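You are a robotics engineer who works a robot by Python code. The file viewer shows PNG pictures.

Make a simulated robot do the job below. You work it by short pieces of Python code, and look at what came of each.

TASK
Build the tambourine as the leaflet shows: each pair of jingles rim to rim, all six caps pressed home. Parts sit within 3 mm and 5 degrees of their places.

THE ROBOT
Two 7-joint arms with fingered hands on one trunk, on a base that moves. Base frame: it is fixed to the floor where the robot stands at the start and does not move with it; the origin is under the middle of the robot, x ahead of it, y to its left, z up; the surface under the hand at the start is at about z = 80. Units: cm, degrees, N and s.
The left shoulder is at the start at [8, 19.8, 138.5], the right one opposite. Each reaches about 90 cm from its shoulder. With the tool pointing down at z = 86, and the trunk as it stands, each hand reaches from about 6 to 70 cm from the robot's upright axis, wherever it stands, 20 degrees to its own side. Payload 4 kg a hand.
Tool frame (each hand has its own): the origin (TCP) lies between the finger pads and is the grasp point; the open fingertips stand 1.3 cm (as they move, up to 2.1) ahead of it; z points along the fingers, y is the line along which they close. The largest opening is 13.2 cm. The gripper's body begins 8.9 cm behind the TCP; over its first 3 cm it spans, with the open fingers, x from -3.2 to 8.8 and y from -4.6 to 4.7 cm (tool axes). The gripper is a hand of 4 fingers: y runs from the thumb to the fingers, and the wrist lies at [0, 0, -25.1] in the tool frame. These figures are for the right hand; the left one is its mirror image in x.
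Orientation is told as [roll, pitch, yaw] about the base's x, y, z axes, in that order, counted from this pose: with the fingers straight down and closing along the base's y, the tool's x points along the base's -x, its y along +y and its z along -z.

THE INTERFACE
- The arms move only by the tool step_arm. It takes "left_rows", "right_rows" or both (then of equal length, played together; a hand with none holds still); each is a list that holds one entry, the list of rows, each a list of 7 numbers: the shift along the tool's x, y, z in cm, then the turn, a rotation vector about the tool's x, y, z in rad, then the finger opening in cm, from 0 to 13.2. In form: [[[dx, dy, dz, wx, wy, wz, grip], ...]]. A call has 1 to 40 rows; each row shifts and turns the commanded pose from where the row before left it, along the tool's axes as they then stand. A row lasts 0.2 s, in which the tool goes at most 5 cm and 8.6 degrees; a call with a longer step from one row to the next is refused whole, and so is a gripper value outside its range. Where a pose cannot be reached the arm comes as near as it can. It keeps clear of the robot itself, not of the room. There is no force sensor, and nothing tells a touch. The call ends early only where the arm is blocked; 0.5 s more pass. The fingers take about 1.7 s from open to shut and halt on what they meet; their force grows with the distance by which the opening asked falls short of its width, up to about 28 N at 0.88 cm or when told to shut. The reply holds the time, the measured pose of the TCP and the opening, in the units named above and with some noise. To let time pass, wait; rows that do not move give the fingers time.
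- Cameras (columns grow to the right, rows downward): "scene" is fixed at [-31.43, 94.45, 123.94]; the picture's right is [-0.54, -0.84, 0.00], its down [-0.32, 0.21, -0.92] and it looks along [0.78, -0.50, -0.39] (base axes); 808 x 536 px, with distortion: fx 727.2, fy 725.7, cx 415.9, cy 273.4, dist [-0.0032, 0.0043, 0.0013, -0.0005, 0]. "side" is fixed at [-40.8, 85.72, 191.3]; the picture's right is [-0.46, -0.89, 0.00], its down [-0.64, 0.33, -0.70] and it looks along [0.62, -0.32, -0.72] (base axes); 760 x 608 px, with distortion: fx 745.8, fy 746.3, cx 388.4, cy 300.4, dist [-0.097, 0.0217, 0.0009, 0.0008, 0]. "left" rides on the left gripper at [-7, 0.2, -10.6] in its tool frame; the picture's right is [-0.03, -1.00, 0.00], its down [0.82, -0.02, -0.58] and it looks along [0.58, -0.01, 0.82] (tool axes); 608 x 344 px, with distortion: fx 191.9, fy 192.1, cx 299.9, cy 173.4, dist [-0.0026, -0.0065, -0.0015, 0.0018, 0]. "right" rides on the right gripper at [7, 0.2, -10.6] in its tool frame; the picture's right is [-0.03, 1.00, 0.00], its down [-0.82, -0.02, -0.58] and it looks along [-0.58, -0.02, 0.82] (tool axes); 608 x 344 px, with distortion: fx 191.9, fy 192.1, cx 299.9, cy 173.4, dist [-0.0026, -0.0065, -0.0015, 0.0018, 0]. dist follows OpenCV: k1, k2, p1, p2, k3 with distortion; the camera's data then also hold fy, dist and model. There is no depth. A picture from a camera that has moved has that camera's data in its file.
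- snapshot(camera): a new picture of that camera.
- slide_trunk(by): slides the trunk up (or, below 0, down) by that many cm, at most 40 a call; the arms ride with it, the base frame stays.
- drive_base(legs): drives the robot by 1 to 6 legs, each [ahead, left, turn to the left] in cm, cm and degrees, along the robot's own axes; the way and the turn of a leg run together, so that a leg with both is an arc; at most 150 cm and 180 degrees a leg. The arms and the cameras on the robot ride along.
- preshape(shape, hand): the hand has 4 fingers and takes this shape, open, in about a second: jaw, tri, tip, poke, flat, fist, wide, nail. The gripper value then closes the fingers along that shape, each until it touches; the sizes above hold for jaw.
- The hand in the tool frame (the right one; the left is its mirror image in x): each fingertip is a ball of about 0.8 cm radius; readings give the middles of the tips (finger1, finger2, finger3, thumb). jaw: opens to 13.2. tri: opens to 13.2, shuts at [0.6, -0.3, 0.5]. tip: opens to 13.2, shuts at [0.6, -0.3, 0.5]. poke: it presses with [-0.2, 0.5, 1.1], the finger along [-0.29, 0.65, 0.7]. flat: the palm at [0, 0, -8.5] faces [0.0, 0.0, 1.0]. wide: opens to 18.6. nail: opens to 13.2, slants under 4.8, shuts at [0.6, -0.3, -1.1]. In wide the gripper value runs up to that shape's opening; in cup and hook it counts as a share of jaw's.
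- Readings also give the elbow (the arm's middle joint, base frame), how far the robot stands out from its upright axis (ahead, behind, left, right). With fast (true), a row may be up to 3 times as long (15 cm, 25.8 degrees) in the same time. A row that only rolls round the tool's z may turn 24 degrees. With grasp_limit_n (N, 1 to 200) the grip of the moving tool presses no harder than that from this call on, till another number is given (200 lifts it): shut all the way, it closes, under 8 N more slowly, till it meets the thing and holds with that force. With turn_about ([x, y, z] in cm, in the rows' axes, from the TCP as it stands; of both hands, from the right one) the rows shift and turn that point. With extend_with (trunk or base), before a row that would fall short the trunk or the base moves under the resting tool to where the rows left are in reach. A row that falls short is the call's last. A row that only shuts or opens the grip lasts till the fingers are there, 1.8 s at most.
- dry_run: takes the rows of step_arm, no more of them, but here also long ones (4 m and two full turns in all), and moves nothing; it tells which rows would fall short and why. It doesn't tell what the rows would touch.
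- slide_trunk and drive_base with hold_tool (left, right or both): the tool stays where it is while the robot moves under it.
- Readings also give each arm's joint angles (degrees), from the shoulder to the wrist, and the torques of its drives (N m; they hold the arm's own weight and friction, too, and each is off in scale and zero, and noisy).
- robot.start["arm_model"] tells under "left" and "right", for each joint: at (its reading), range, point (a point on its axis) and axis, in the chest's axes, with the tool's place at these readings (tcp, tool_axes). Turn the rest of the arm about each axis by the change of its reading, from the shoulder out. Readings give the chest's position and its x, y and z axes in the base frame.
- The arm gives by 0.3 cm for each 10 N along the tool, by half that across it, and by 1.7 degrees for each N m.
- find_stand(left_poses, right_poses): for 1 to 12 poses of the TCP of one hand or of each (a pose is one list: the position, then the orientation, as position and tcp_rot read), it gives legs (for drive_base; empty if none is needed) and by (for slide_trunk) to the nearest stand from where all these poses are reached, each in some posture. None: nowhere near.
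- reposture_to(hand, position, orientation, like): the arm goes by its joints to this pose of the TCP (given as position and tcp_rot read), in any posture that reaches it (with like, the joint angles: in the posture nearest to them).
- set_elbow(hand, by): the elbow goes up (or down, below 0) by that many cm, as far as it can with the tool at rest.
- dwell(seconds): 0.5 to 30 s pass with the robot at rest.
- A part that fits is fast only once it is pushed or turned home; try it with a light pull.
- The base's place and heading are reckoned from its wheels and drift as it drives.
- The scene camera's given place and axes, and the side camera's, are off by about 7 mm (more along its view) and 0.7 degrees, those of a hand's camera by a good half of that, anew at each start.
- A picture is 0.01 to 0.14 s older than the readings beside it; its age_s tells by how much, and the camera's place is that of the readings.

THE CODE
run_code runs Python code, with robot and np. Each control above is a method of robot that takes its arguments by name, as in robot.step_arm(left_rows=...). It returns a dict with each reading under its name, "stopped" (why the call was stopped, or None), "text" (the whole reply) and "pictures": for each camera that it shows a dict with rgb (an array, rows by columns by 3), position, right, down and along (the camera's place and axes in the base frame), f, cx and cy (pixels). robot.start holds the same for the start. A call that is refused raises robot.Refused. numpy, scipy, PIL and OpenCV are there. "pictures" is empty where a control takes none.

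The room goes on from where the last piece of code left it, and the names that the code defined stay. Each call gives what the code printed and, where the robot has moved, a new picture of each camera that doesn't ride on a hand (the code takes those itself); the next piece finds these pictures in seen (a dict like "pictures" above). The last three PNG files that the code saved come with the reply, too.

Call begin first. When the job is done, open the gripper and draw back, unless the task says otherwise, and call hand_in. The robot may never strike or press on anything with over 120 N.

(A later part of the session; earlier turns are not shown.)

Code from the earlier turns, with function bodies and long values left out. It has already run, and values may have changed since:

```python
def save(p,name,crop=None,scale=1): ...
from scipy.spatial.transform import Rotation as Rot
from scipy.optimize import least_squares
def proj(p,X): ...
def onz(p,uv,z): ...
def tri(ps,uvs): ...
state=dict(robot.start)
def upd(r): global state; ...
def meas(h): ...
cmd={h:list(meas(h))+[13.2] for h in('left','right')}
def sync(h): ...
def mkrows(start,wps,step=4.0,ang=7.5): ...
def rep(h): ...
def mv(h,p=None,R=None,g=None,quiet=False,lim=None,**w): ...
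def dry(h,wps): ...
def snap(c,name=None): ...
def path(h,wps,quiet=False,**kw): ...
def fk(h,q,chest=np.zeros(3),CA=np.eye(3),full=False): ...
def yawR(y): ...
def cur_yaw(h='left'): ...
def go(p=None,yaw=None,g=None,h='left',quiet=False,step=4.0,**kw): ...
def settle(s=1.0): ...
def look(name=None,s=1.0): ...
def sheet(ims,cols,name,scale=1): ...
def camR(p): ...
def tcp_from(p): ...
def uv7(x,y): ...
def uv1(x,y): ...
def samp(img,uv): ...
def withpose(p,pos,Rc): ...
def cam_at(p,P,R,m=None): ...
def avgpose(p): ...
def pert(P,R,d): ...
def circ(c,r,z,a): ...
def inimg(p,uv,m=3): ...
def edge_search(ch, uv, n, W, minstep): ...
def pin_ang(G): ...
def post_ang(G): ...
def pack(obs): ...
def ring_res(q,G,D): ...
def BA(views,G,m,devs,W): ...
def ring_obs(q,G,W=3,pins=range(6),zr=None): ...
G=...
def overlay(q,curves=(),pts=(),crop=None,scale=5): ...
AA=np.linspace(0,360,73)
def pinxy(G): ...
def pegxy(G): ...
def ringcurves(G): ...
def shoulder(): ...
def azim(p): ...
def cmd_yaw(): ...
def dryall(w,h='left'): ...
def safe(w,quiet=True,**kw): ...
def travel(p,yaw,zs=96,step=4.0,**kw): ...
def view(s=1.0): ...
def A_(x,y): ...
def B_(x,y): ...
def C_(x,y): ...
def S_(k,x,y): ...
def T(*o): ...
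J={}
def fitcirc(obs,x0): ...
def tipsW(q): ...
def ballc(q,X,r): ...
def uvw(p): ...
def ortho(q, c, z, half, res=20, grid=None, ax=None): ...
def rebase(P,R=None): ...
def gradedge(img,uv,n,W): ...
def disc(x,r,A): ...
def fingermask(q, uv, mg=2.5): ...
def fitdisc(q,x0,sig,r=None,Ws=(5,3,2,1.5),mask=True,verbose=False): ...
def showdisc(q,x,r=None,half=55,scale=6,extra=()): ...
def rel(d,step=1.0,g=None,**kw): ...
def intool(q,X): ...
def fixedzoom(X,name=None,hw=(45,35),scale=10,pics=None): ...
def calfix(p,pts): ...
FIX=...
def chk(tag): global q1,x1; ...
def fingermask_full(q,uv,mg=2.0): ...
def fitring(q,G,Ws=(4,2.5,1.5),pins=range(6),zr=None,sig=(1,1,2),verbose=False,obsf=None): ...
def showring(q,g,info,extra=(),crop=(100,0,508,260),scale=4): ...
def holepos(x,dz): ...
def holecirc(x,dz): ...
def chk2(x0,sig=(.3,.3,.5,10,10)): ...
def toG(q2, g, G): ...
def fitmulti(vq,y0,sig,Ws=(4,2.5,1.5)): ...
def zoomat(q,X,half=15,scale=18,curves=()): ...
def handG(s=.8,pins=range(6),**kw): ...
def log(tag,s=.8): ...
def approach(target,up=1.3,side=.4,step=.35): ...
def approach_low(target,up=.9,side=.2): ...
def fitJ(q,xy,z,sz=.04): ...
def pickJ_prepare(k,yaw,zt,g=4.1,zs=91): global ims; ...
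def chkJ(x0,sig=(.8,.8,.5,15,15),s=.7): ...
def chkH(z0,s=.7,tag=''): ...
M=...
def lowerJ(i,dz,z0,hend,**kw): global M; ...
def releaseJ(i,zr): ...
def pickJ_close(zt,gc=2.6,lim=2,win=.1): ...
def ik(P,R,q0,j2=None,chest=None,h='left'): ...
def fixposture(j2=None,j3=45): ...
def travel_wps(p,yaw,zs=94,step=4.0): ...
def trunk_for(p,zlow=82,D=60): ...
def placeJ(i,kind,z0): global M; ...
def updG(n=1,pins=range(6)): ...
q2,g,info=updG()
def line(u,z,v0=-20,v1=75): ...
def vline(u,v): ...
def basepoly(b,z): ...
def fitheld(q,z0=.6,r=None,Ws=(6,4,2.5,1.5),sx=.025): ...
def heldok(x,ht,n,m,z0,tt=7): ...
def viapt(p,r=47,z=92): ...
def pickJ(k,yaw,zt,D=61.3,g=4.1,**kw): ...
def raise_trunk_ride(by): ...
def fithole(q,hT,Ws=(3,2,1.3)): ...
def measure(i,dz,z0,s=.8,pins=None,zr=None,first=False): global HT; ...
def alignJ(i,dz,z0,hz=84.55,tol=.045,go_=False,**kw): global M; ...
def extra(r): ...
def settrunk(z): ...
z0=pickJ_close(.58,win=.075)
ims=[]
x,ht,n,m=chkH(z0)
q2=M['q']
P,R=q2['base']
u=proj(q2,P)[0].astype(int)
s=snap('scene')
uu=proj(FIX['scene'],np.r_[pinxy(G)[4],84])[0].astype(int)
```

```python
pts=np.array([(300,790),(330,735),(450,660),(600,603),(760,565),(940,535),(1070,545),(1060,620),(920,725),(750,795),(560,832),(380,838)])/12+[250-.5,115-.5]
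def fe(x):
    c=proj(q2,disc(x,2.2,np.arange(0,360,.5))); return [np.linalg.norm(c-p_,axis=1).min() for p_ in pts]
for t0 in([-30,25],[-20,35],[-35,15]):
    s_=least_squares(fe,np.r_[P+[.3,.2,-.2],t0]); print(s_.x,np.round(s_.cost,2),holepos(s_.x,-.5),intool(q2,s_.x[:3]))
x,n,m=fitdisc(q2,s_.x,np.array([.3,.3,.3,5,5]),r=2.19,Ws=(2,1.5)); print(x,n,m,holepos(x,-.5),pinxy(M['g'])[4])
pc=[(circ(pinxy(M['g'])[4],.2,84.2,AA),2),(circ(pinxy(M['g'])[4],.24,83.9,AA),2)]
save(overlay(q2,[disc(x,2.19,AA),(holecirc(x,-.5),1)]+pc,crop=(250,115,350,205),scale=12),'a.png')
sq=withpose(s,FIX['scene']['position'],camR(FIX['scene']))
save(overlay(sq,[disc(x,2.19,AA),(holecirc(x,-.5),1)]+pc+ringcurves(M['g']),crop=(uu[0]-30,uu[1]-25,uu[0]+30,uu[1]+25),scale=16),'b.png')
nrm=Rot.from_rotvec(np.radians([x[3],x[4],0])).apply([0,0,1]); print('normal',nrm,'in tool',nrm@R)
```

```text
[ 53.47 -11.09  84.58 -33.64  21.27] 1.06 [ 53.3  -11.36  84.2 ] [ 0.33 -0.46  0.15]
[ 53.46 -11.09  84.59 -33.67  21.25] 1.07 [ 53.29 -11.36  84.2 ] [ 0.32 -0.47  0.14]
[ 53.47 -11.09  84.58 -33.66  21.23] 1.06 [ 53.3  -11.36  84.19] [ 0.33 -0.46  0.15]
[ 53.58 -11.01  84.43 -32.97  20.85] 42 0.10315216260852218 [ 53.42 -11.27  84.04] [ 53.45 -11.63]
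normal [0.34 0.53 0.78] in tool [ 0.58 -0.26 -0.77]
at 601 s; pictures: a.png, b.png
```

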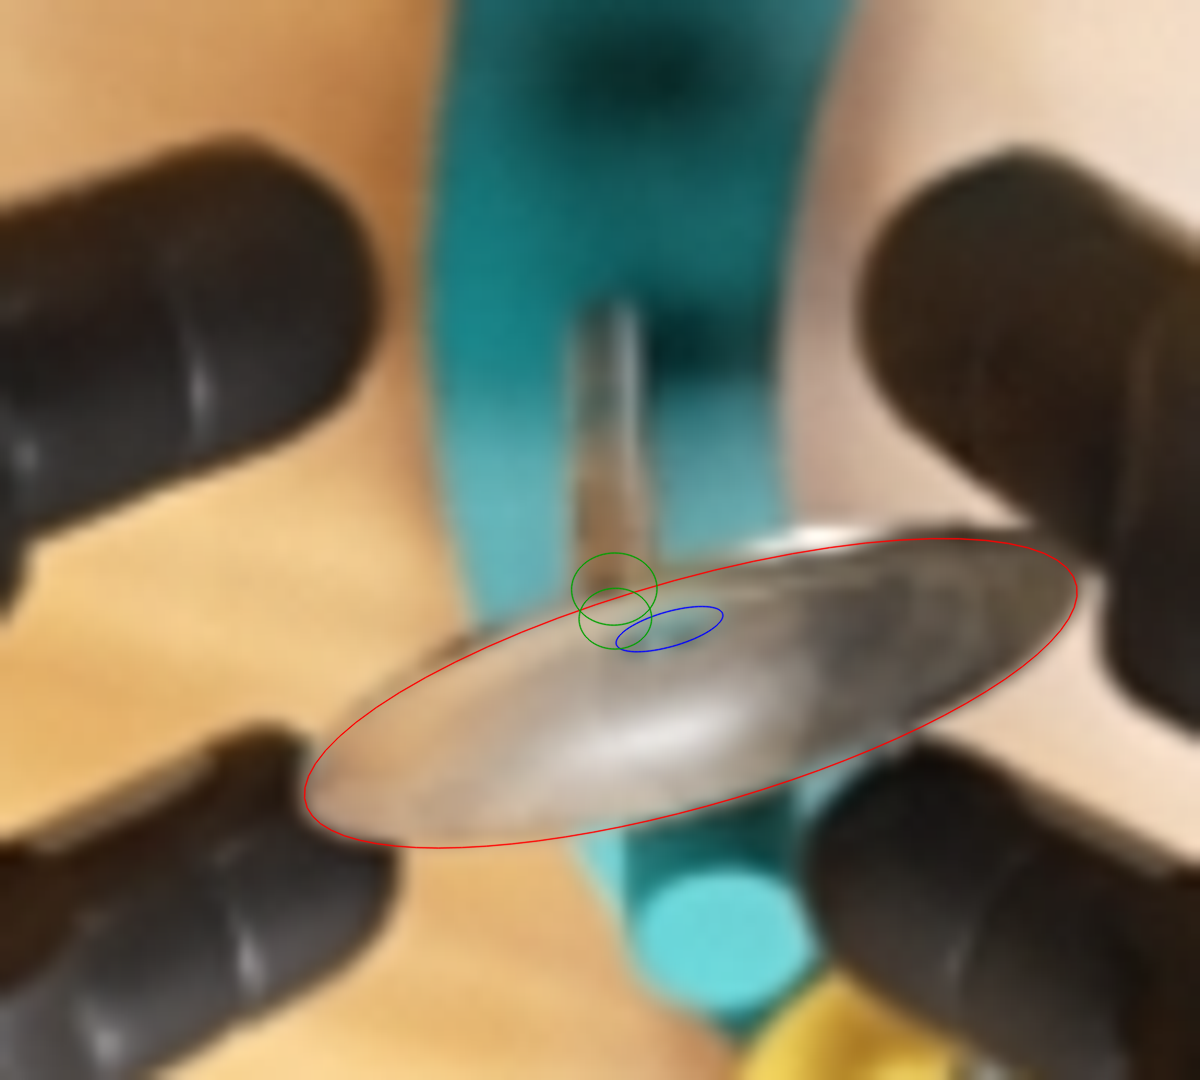

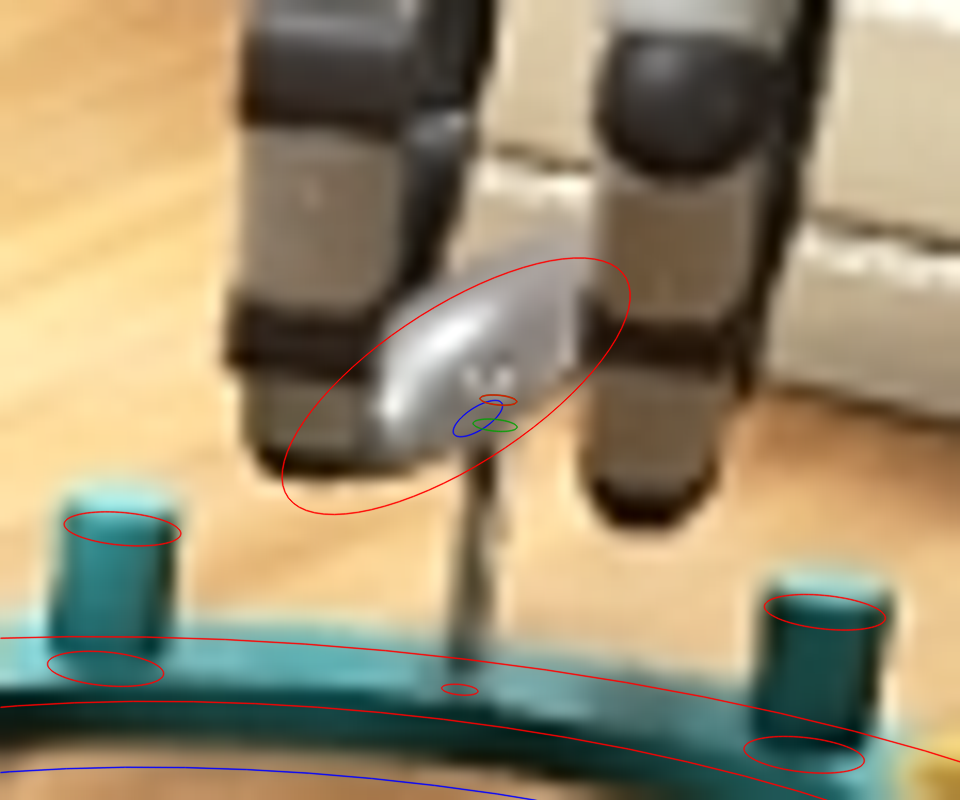

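```python
i=4; ims=[]
def chk3(x0,sig=(.3,.3,.3,8,8),Ws=(4,2.5,1.5)):
    global q2,g
    q=view(.6); q2,g,info=fitring(q,G,pins=[j for j in range(6) if j!=i],zr=(82.3,83.9))
    x,n,m=fitdisc(q2,x0,np.array(sig),r=2.2,Ws=Ws); h=holepos(x,-.5)
    print(state['left_grip_width'],'hand-pin',q2['base'][0]-np.r_[pinxy(g)[i],0],'disc',x,n,round(m,2),'tool',intool(q2,x[:3]),'hole-pin',h[:2]-pinxy(g)[i],h[2].round(2),info['x'][:3])
    ims.append(overlay(q2,[disc(x,2.2,AA),(holecirc(x,-.5),1),(circ(pinxy(g)[i],.2,84.2,AA),2)],crop=(250,115,350,215),scale=6)); return x
x=chk3(x)
rel([0,-.17,0],.06); x=chk3(x)
sheet(ims,3,'a.png')
```

```text
2.49 hand-pin [ 0.02 -0.03 84.73] disc [ 53.47 -10.9   84.54 -30.72  19.74] 8 0.08 tool [ 0.42 -0.62  0.2 ] hole-pin [-0.13  0.47] 84.14 [-0.02 -0.14  0.04]
2.68 hand-pin [ 0.06 -0.17 84.74] disc [ 53.52 -10.91  84.54 -32.28  18.24] 7 0.12 tool [ 0.5  -0.84  0.21] hole-pin [-0.13  0.55] 84.14 [ 0.05 -0.24  0.03]
at 604 s; pictures: scene, side, a.png
```

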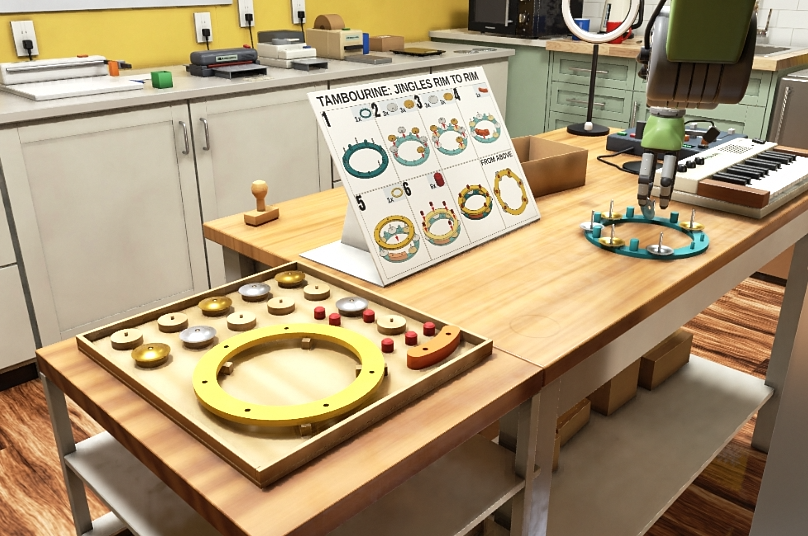

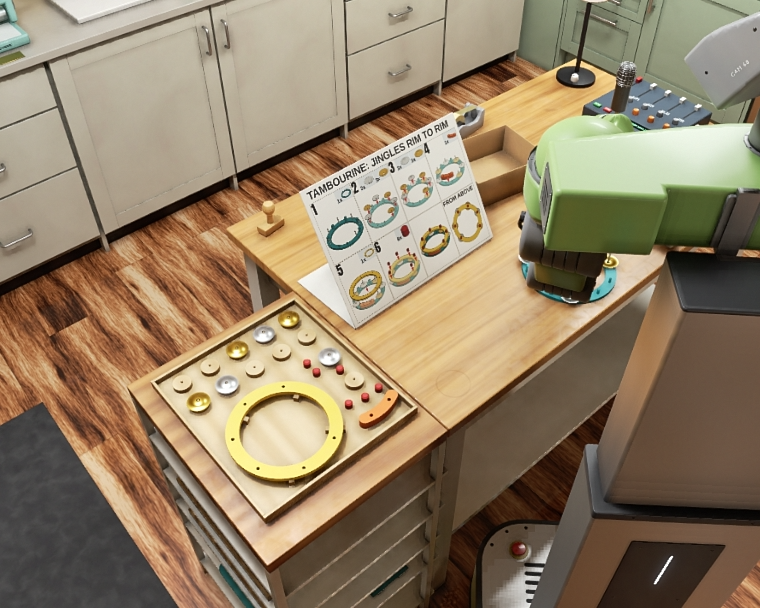

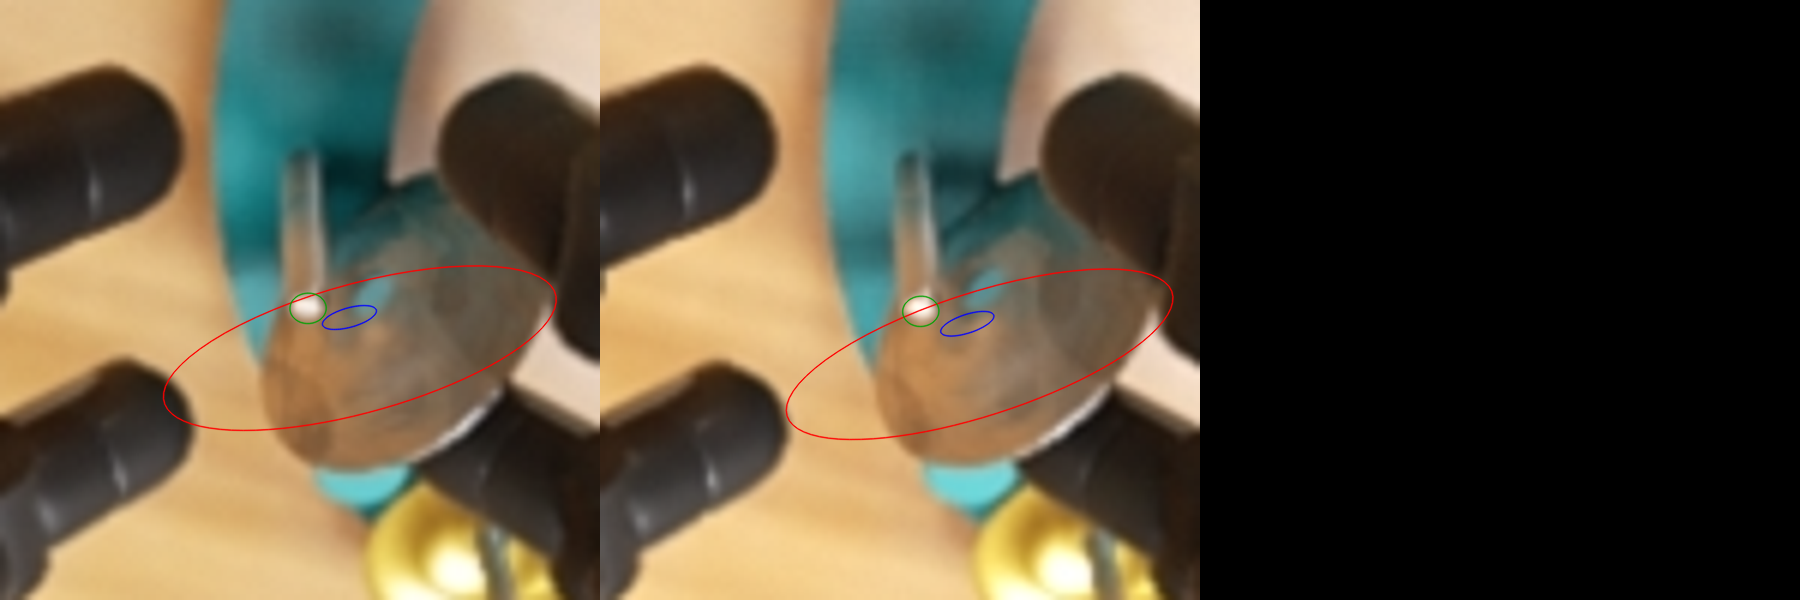

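```python
P,R=q2['base']
save(overlay(q2,crop=(270,120,370,210),scale=12),'a.png')
s=snap('scene'); save(s,'b.png',crop=(uu[0]-30,uu[1]-25,uu[0]+30,uu[1]+25),scale=16)
pts=np.array([(278,385),(305,448),(365,466),(430,450),(512,385),(552,310),(440,170),(395,188),(345,250),(297,330)])/6+[250-.5,115-.5]
def discN(x,r,A):
    n=np.array([np.sin(np.radians(x[3]))*np.cos(np.radians(x[4])),np.sin(np.radians(x[3]))*np.sin(np.radians(x[4])),np.cos(np.radians(x[3]))])
    a=np.cross([0,0,1],n); a/=np.linalg.norm(a); b=np.cross(n,a); t=np.radians(A)
    return x[:3]+r*(np.cos(t)[:,None]*a+np.sin(t)[:,None]*b),n
def fe(x):
    c=proj(q2,discN(x,2.2,np.arange(0,360,.25))[0]); return [np.linalg.norm(c-p_,axis=1).min() for p_ in pts]
sols=[]
for t0 in([70,80],[80,100],[60,60],[40,240]):
    s_=least_squares(fe,np.r_[P+R@[.3,-1.2,1],t0],diff_step=1e-4); n=discN(s_.x,2.2,AA)[1]; print(s_.x,np.round(s_.cost,2),'tool',intool(q2,s_.x[:3]),n@R,'hole',s_.x[:3]-.5*n); sols.append(s_.x)
print(P,pinxy(g)[4],state['left_fingertips'])
```

```text
[ 53.38 -10.37  83.06  98.49  78.67] 1.72 tool [ 0.68 -1.36  1.69] [ 0.7  -0.7   0.16] hole [ 53.28 -10.85  83.13]
[ 53.31 -10.42  83.16  97.9   78.72] 1.74 tool [ 0.6  -1.35  1.59] [ 0.7  -0.7   0.15] hole [ 53.22 -10.9   83.23]
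[ 53.34 -10.4   83.12  98.17  78.78] 1.73 tool [ 0.63 -1.36  1.63] [ 0.7  -0.7   0.15] hole [ 53.25 -10.88  83.19]
[ 53.36 -10.38  83.09  81.7  258.54] 1.73 tool [ 0.65 -1.36  1.66] [-0.7   0.7  -0.16] hole [53.45 -9.9  83.02]
[ 53.56 -11.89  84.74] [ 53.5  -11.73] [[-1.81, 2.08, 0.56], [1.79, 2.12, 0.49], [1.8, -2.12, 0.49], [-1.87, -2.15, 0.54]]
at 604 s; pictures: a.png, b.png
```

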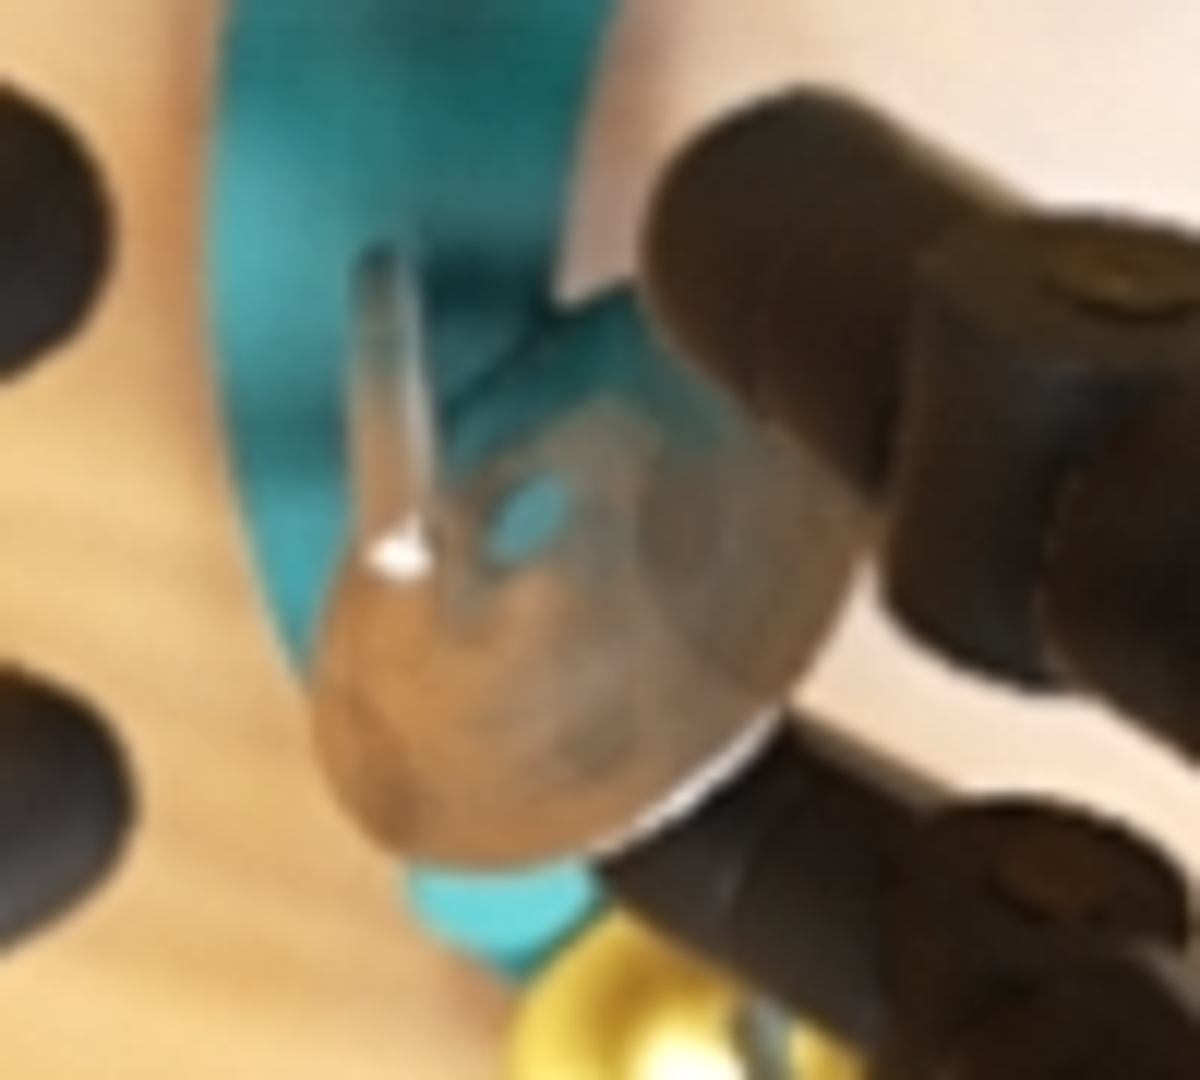

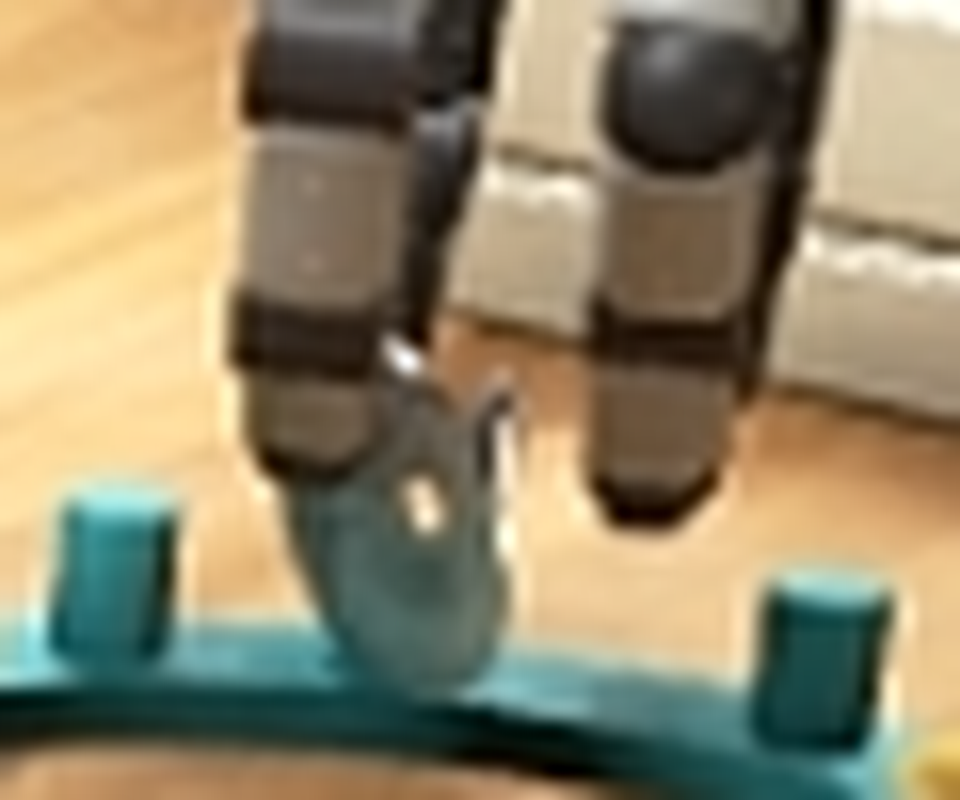

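```python
def Sx(x,y): return np.array([uu[0]-30+x/16-.5,uu[1]-25+y/16-.5])
posts=circ(g['c'],G['Rp'],82.42,post_ang(g))
ref=[(posts[3],Sx(118,497)),(posts[4],Sx(827,583)),(np.r_[pinxy(g)[4],84.15],Sx(497,385))]
sq=withpose(s,FIX['scene']['position'],camR(FIX['scene']))
off=np.array([b-proj(sq,a)[0] for a,b in ref]); print(off)
sq['cx']=sq['cx']+off[:2].mean(0)[0]; sq['cy']=sq['cy']+off[:2].mean(0)[1]
ptsH=np.array([(310,690),(335,790),(420,860),(520,870),(640,835),(780,715),(850,590),(868,530),(635,283),(565,310),(455,410),(345,570)])/12+[270-.5,120-.5]
ptsS=np.array([Sx(*a) for a in [(285,500),(310,590),(360,660),(430,697),(490,665),(508,590),(450,405),(392,345)]])
def fe(x):
    C=discN(x,2.2,np.arange(0,360,.25))[0]; c=proj(q2,C); d=proj(sq,C)
    return np.r_[[np.linalg.norm(c-p_,axis=1).min() for p_ in ptsH],[np.linalg.norm(d-p_,axis=1).min() for p_ in ptsS]]
s_=least_squares(fe,sols[0],diff_step=1e-4); xd=s_.x; C,n=discN(xd,2.2,np.arange(0,360,2.)); print(xd,s_.fun.round(1),'hole',xd[:3]-.5*n)
X,e=tri([q2,sq],[np.array([270-.5+528/12,120-.5+520/12]),Sx(423,505)]); print('hole tri',X,e)
b=C[C[:,2].argmin()]; print('bottom',b,np.linalg.norm(b[:2]-g['c']))
for t in q2['tips']:
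    sy=np.sign(t[1]); L=np.array([P+R@(t+s1*np.array([0,sy*.58,-.81])) for s1 in np.linspace(0,4,21)])
    D=np.linalg.norm(L[:,None]-C[None],axis=2); k_=np.unravel_index(D.argmin(),D.shape); print(t,D.min().round(2),k_[0]*.2,C[k_[1]])
save(overlay(q2,[C]+[ballc(q2,X,.8) for X in tipsW(q2)],crop=(270,120,370,210),scale=10),'a.png')
save(overlay(sq,[C]+[(ballc(sq,X,.8),1) for X in tipsW(q2)]+ringcurves(g),crop=(uu[0]-30,uu[1]-25,uu[0]+30,uu[1]+25),scale=16),'b.png')
```

```text
[[-0.45 -1.8 ]
 [-0.   -1.64]
 [-0.21 -1.05]]
[ 53.58 -10.25  82.74 100.89  76.85] [0.5 0.1 0.5 0.2 0.6 0.5 0.3 0.6 0.3 0.2 0.6 0.2 0.5 0.1 0.1 0.1 0.4 0.2 0.2 0.3] hole [ 53.47 -10.72  82.84]
hole tri [ 53.5  -10.71  82.78] [0.4967050943436436, 0.2039800873274517]
bottom [ 53.49 -10.65  80.58] 8.28730577488297
[-1.81  2.08  0.56] 4.74 0.0 [ 55.24 -10.35  84.19]
[1.79 2.12 0.49] 2.3 0.0 [ 55.63 -10.58  83.48]
[ 1.8  -2.12  0.49] 0.94 0.2 [53.6  -9.82 84.9 ]
[-1.87 -2.15  0.54] 1.82 0.0 [51.67 -9.62 83.62]
at 604 s; pictures: a.png, b.png
```

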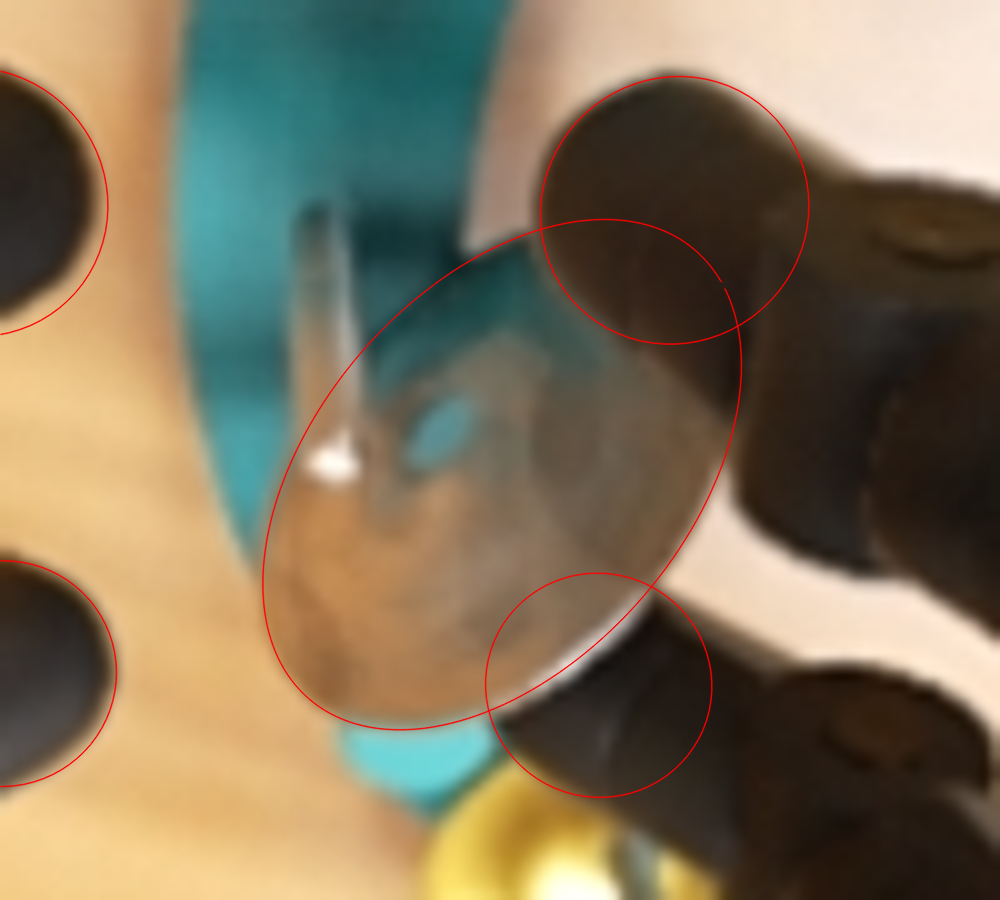

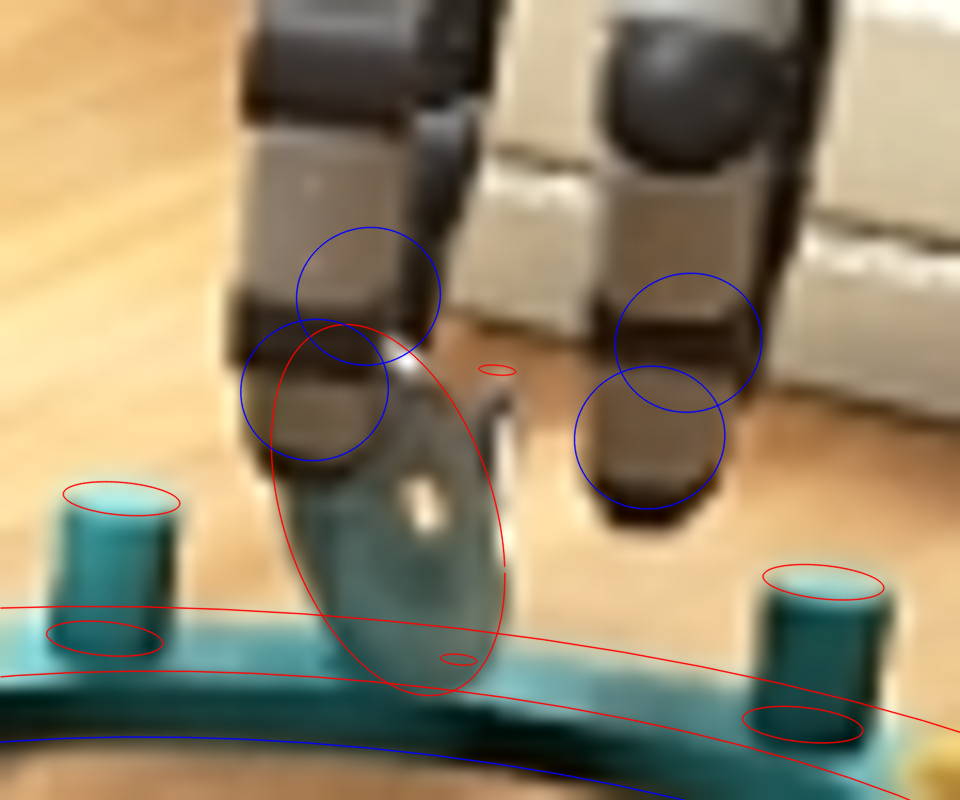

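```python
def fitN(qs,x0,sig,Ws=(4,2.5,1.5),r=2.2):
    x=np.array(x0,float); A=np.arange(0,360,4.)
    for W in Ws:
        ob=[]
        for q in qs:
            img=q['rgb'].astype(float); uv=proj(q,discN(x,r,A)[0]); T_=proj(q,discN(x,r,A+.5)[0])-uv; T_/=np.linalg.norm(T_,axis=1,keepdims=True); n=np.stack([T_[:,1],-T_[:,0]],1)
            off,ok,b=gradedge(img,uv,n,W); e=uv+off[:,None]*n
            if 'tips' in q: ok&=fingermask(q,uv,1.0)
            ob.append((q,A[ok],e[ok],n[ok]))
        def f(v):
            a=np.concatenate([((proj(q,discN(v,r,A_)[0])-e)*n).sum(1)/.4 for q,A_,e,n in ob])
            return np.r_[np.sign(a)*np.sqrt(np.log1p(a*a)),(v-x0)/sig]
        x=least_squares(f,x).x
    return x
ims=[]
def chk4(x0):
    global q2,g,sq
    q=view(.8); q2,g,info=fitring(q,G,pins=[j for j in range(6) if j!=4],zr=(82.3,83.9))
    s=snap('scene'); sq['rgb']=s['rgb']
    x=fitN([q2,sq],x0,np.array([.3,.3,.15,8,10])); C,n=discN(x,2.2,AA); b=C[C[:,2].argmin()]
    print(state['left_grip_width'],'disc',x,'bottom r',np.linalg.norm(b[:2]-g['c']).round(2),'tool',intool(q2,x[:3]),'tips y',np.array(state['left_fingertips'])[:,1],'B',tipsW(q2)[2])
    ims.append(overlay(q2,[C],crop=(260,120,360,220),scale=4.5)); ims.append(overlay(sq,[C],crop=(uu[0]-25,uu[1]-25,uu[0]+25,uu[1]+25),scale=9)); return x
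Bt=np.array([1.8,-2.1,.5]); P0,R0_=cmd['left'][:2]; Bw=P0+R0_@Bt; y0=cmd_yaw(); lat=np.array([np.cos(np.radians(-13)),np.sin(np.radians(-13)),0])
w=[]
for s1 in np.linspace(0,1,13)[1:]:
    Rk=yawR(y0-20*s1); w.append(dict(p=Bw+lat*.25*s1+[0,0,-.2*s1]-Rk@Bt,R=Rk))
path('left',w,quiet=True); xd=chk4(xd)
sheet(ims,2,'a.png',scale=1.6)
```

```text
2.68 disc [ 53.57 -10.23  82.69 102.17  76.26] bottom r 8.34 tool [ 1.12 -1.19  1.81] tips y [ 2.08  2.12 -2.12 -2.15] B [54.01 -9.18 84.02]
at 607 s; pictures: scene, side, a.png
```

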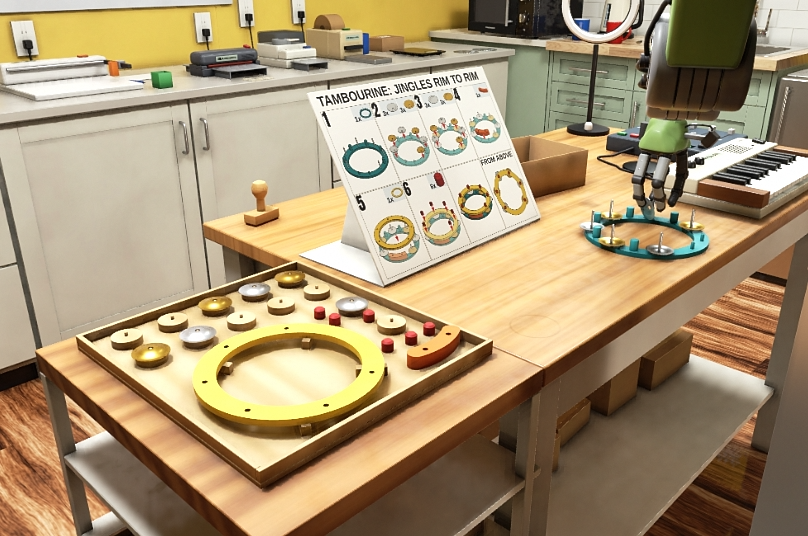

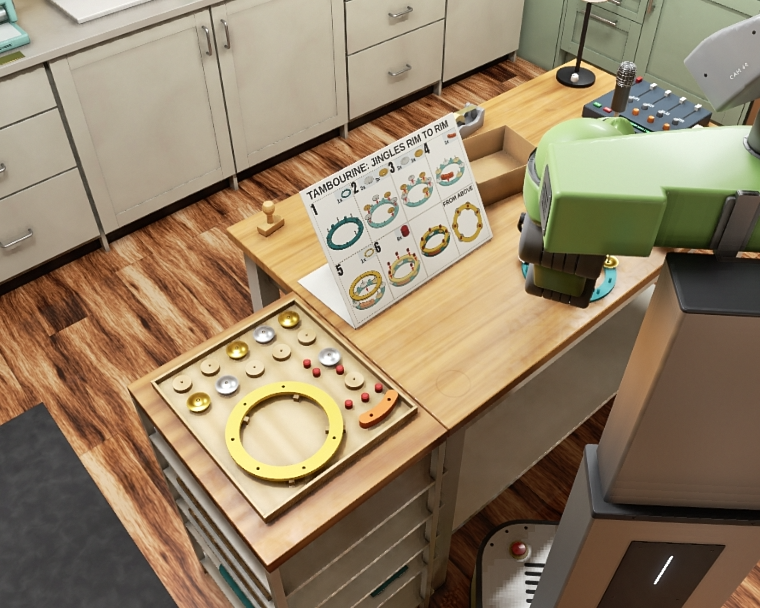

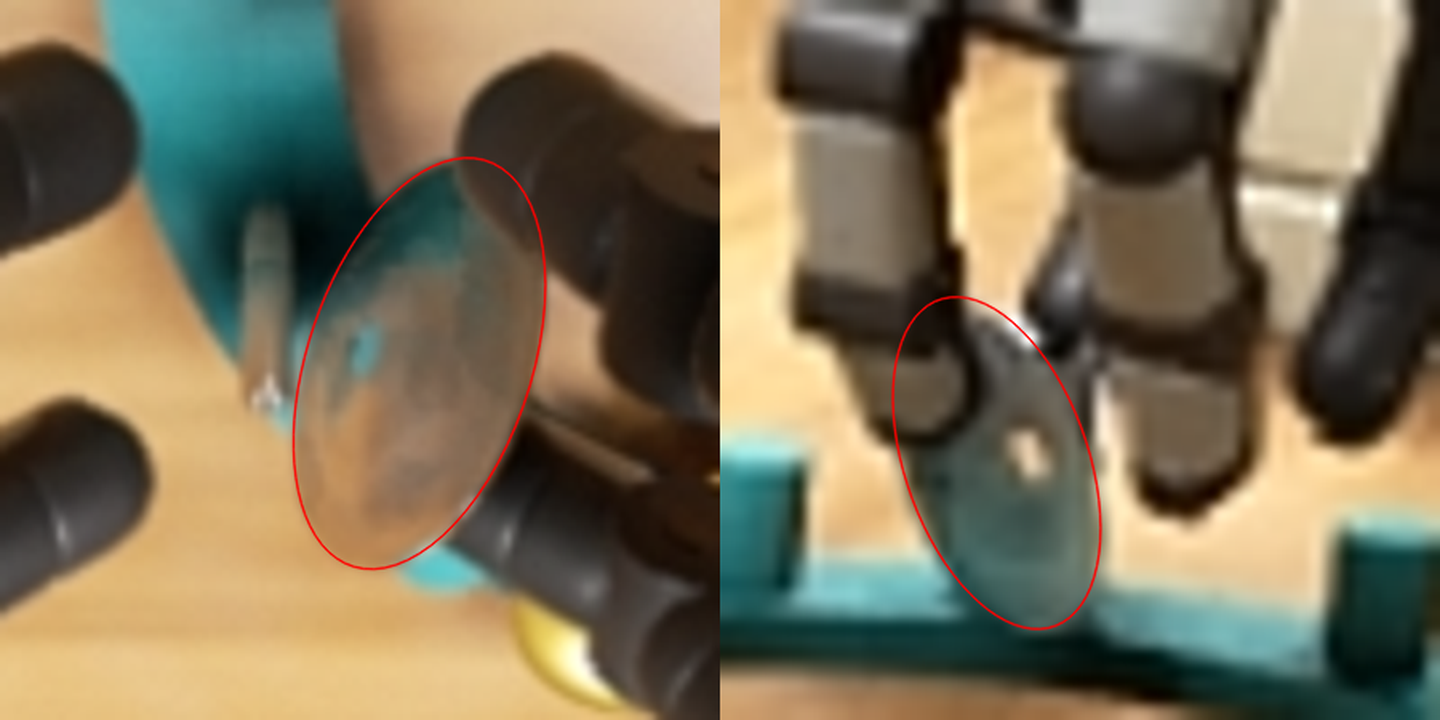

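```python
import inspect
ims=[]
xd=chk4(xd)
print(state['text'])
save(sheet(ims,2) if 'sheet' in globals() else ims[0],'a.png') if False else None
```

```text
2.68 disc [ 53.56 -10.23  82.72 102.22  76.32] bottom r 8.34 tool [ 1.11 -1.2   1.78] tips y [ 2.08  2.12 -2.12 -2.15] B [54.01 -9.18 84.02]
time_s: 608.0
left_position: [52.66, -11.81, 84.44]
left_tcp_rot: [-0.4, 0.1, -166.4]
left_grip_width: 2.68
left_shape: jaw
left_fingertips: [[-1.81, 2.08, 0.56], [1.79, 2.12, 0.49], [1.8, -2.12, 0.49], [-1.87, -2.15, 0.54]]
left_joint angles: [-17.9, 30.2, 33.0, 33.8, 40.7, -120.0, 13.4]
left_joint torques: [0.09, 20.87, 14.23, 5.44, -0.04, -0.06, -0.01]
left_elbow: [32.14, 11.32, 109.81]
right_position: [11.66, -39.11, 91.58]
right_tcp_rot: [-0.3, 0.3, -60.9]
right_grip_width: 13.18
right_shape: jaw
right_fingertips: [[1.8, 7.43, 0.56], [-1.87, 7.36, 0.5], [-1.83, -7.43, 0.54], [1.82, -7.39, 0.5]]
right_joint angles: [34.4, -19.6, 74.0, 63.2, 106.7, 162.6, 12.6]
right_joint torques: [-0.29, 8.18, 15.9, 4.84, -0.12, 0.07, 0.04]
right_elbow: [-0.19, -12.62, 105.81]
trunk travel left (down, up): [-69.5, 14.5]
robot x, y, heading: [-0.74, 17.42, -31.1]
stands out: [67.5, 27.5, 28.2, 50.3]
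chest position: [-1.01, 17.39, 128.51]
chest axes: [[0.8575, -0.5145, -0.0025], [0.5145, 0.8575, 0.001], [0.0016, -0.0021, 1.0]]
at 608 s; pictures: scene, side
```

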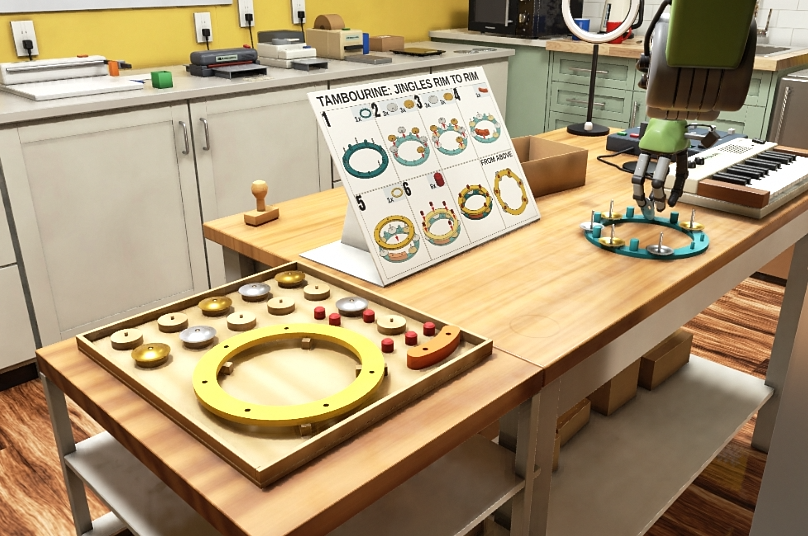

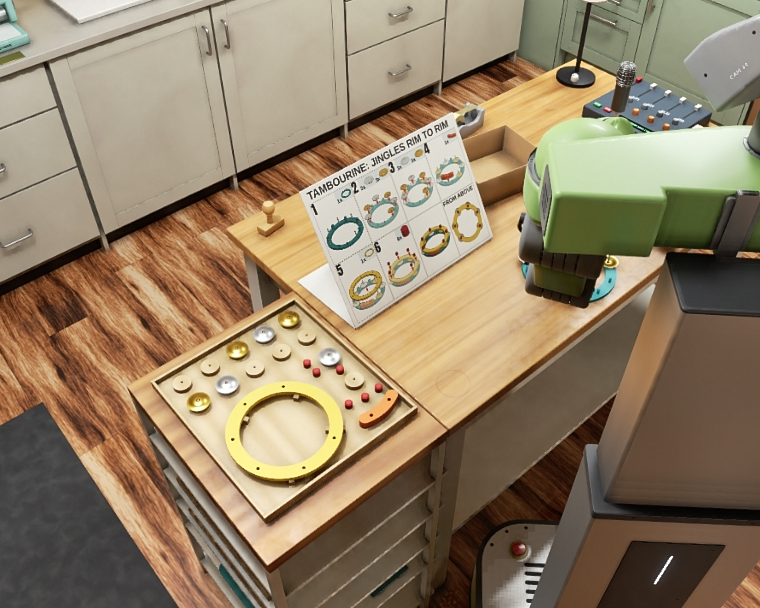

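```python
sheet(ims,2,'a.png'); save(q2,'b.png',scale=2.5); print(cmd['left'][0], q2['base'])
```

```text
[ 53.13 -11.71  85.  ] (array([ 52.76, -11.66,  84.49]), array([[ 0.97,  0.23,  0.  ],
       [ 0.23, -0.97,  0.01],
       [ 0.  , -0.01, -1.  ]]))
at 608 s; pictures: a.png, b.png
```

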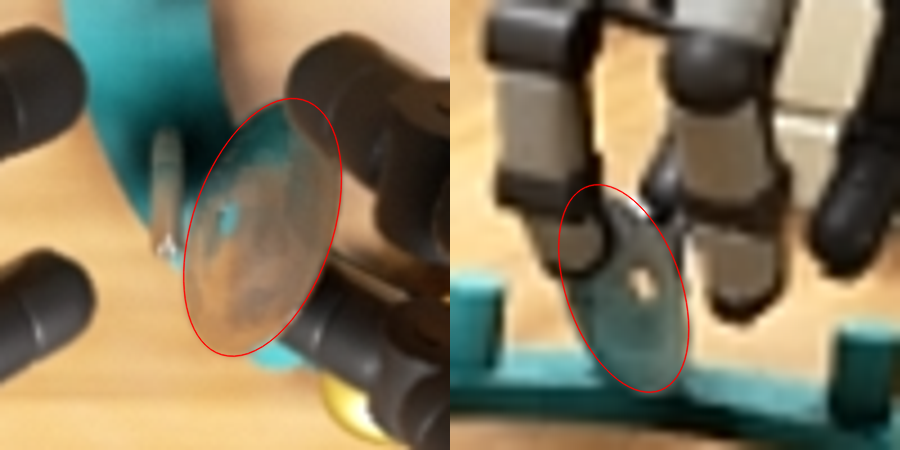

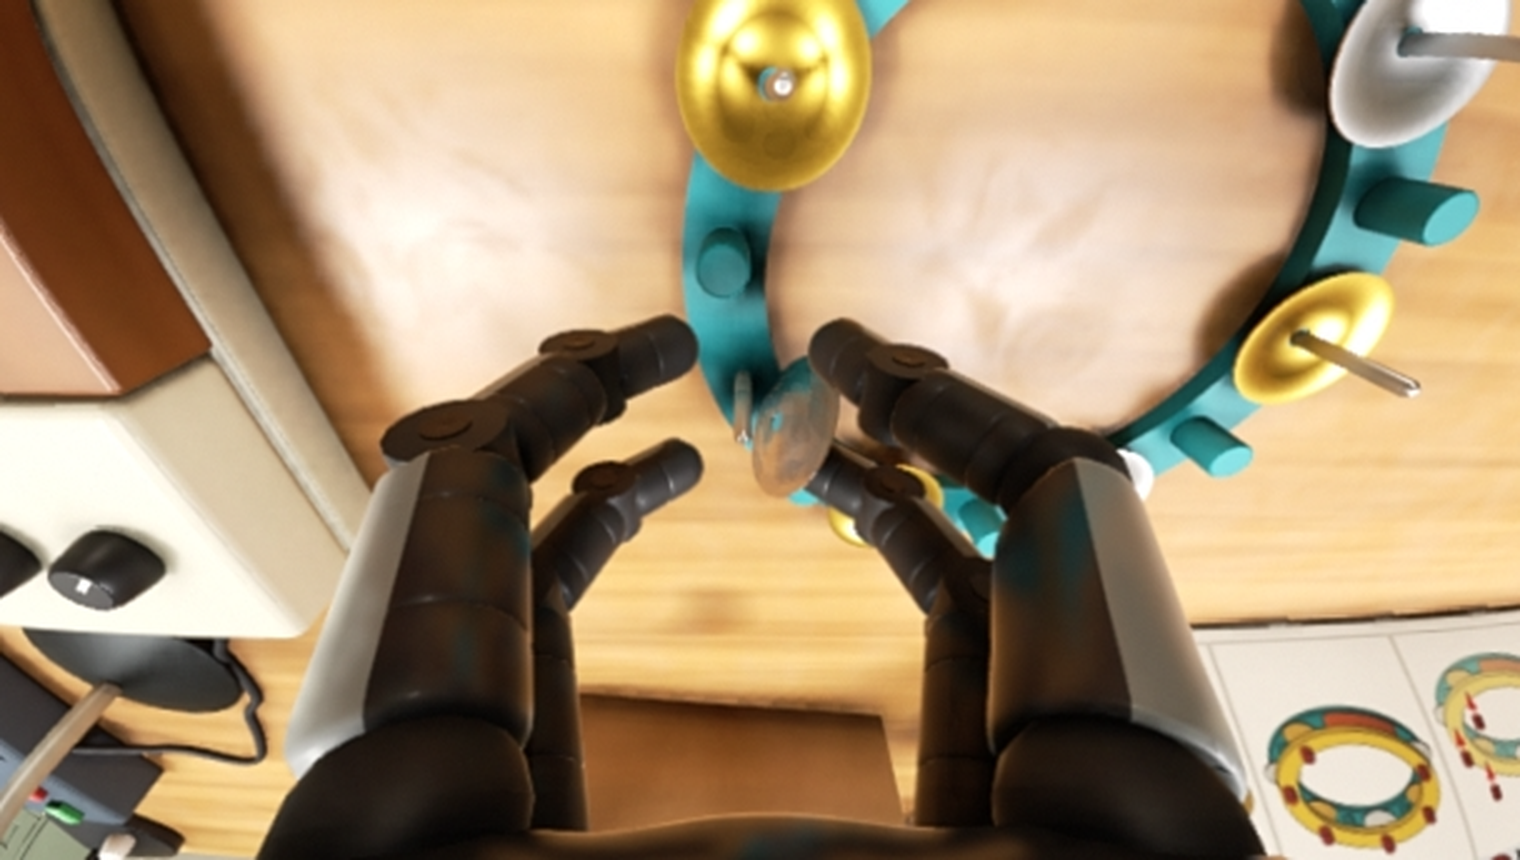

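```python
ims=[]
ty=cmd['left'][1][:,1].copy(); tx=cmd['left'][1][:,0].copy()
for gg in (2.1,1.6):
    rel(-0.25*ty+0.03*tx,step=0.13)
    mv('left',g=gg,lim=2,quiet=True,n=2)
    xd=chk4(xd)
    print('pin in tool',intool(q2,np.r_[pinxy(g,4),84.15]))
sheet(ims,4,'a.png')
```

```text
2.19 disc [ 53.58 -10.23  82.73 102.22  76.35] bottom r 8.35 tool [ 1.08 -0.97  1.8 ] tips y [ 1.77  1.79 -1.8  -1.75] B [54.06 -9.27 84.04]
Traceback (most recent call last):
  File "code81", line 7, in <module>
    print('pin in tool',intool(q2,np.r_[pinxy(g,4),84.15]))
                                        ~~~~~^^^^^
TypeError: pinxy() takes 1 positional argument but 2 were given
at 611 s; pictures: scene, side
```

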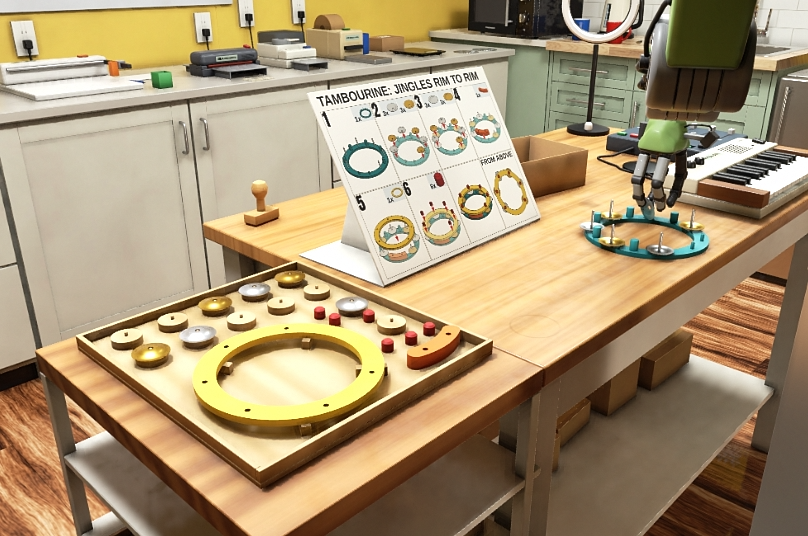

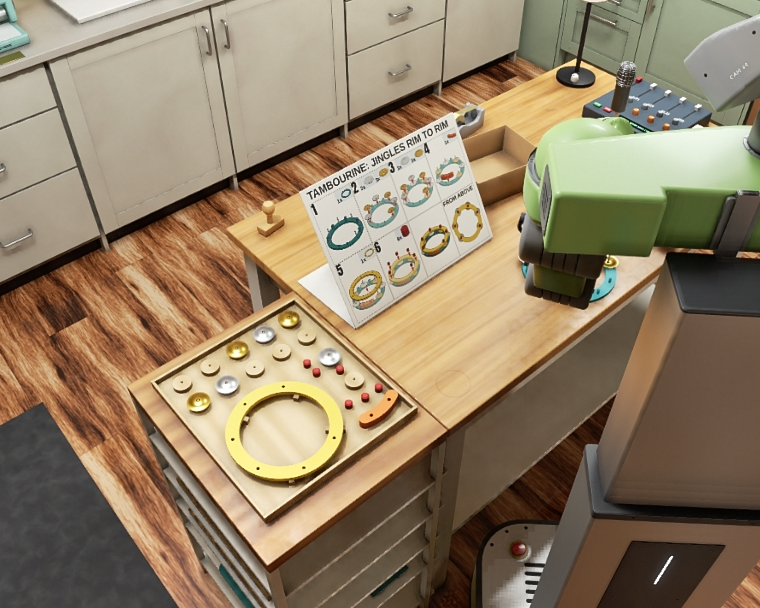

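```python
print('pin in tool',intool(q2,np.r_[pinxy(g)[4],84.15]))
for gg in (1.6,1.1):
    rel(-0.25*ty+0.02*tx,step=0.13)
    mv('left',g=gg,lim=2,quiet=True,n=2)
    xd=chk4(xd)
    print('pin in tool',intool(q2,np.r_[pinxy(g)[4],84.15]))
sheet(ims,4,'a.png')
```

```text
pin in tool [0.57 0.44 0.38]
1.62 disc [ 53.58 -10.24  82.66 102.51  76.58] bottom r 8.36 tool [ 1.07 -0.71  1.81] tips y [ 1.57  1.6  -1.56 -1.57] B [54.09 -9.25 83.98]
pin in tool [0.52 0.71 0.31]
1.04 disc [ 53.58 -10.16  82.67 104.    76.53] bottom r 8.37 tool [ 1.13 -0.42  1.83] tips y [ 1.41  1.27 -1.31 -1.45] B [54.04 -9.14 83.99]
pin in tool [0.59 1.03 0.33]
at 617 s; pictures: scene, side, a.png
```

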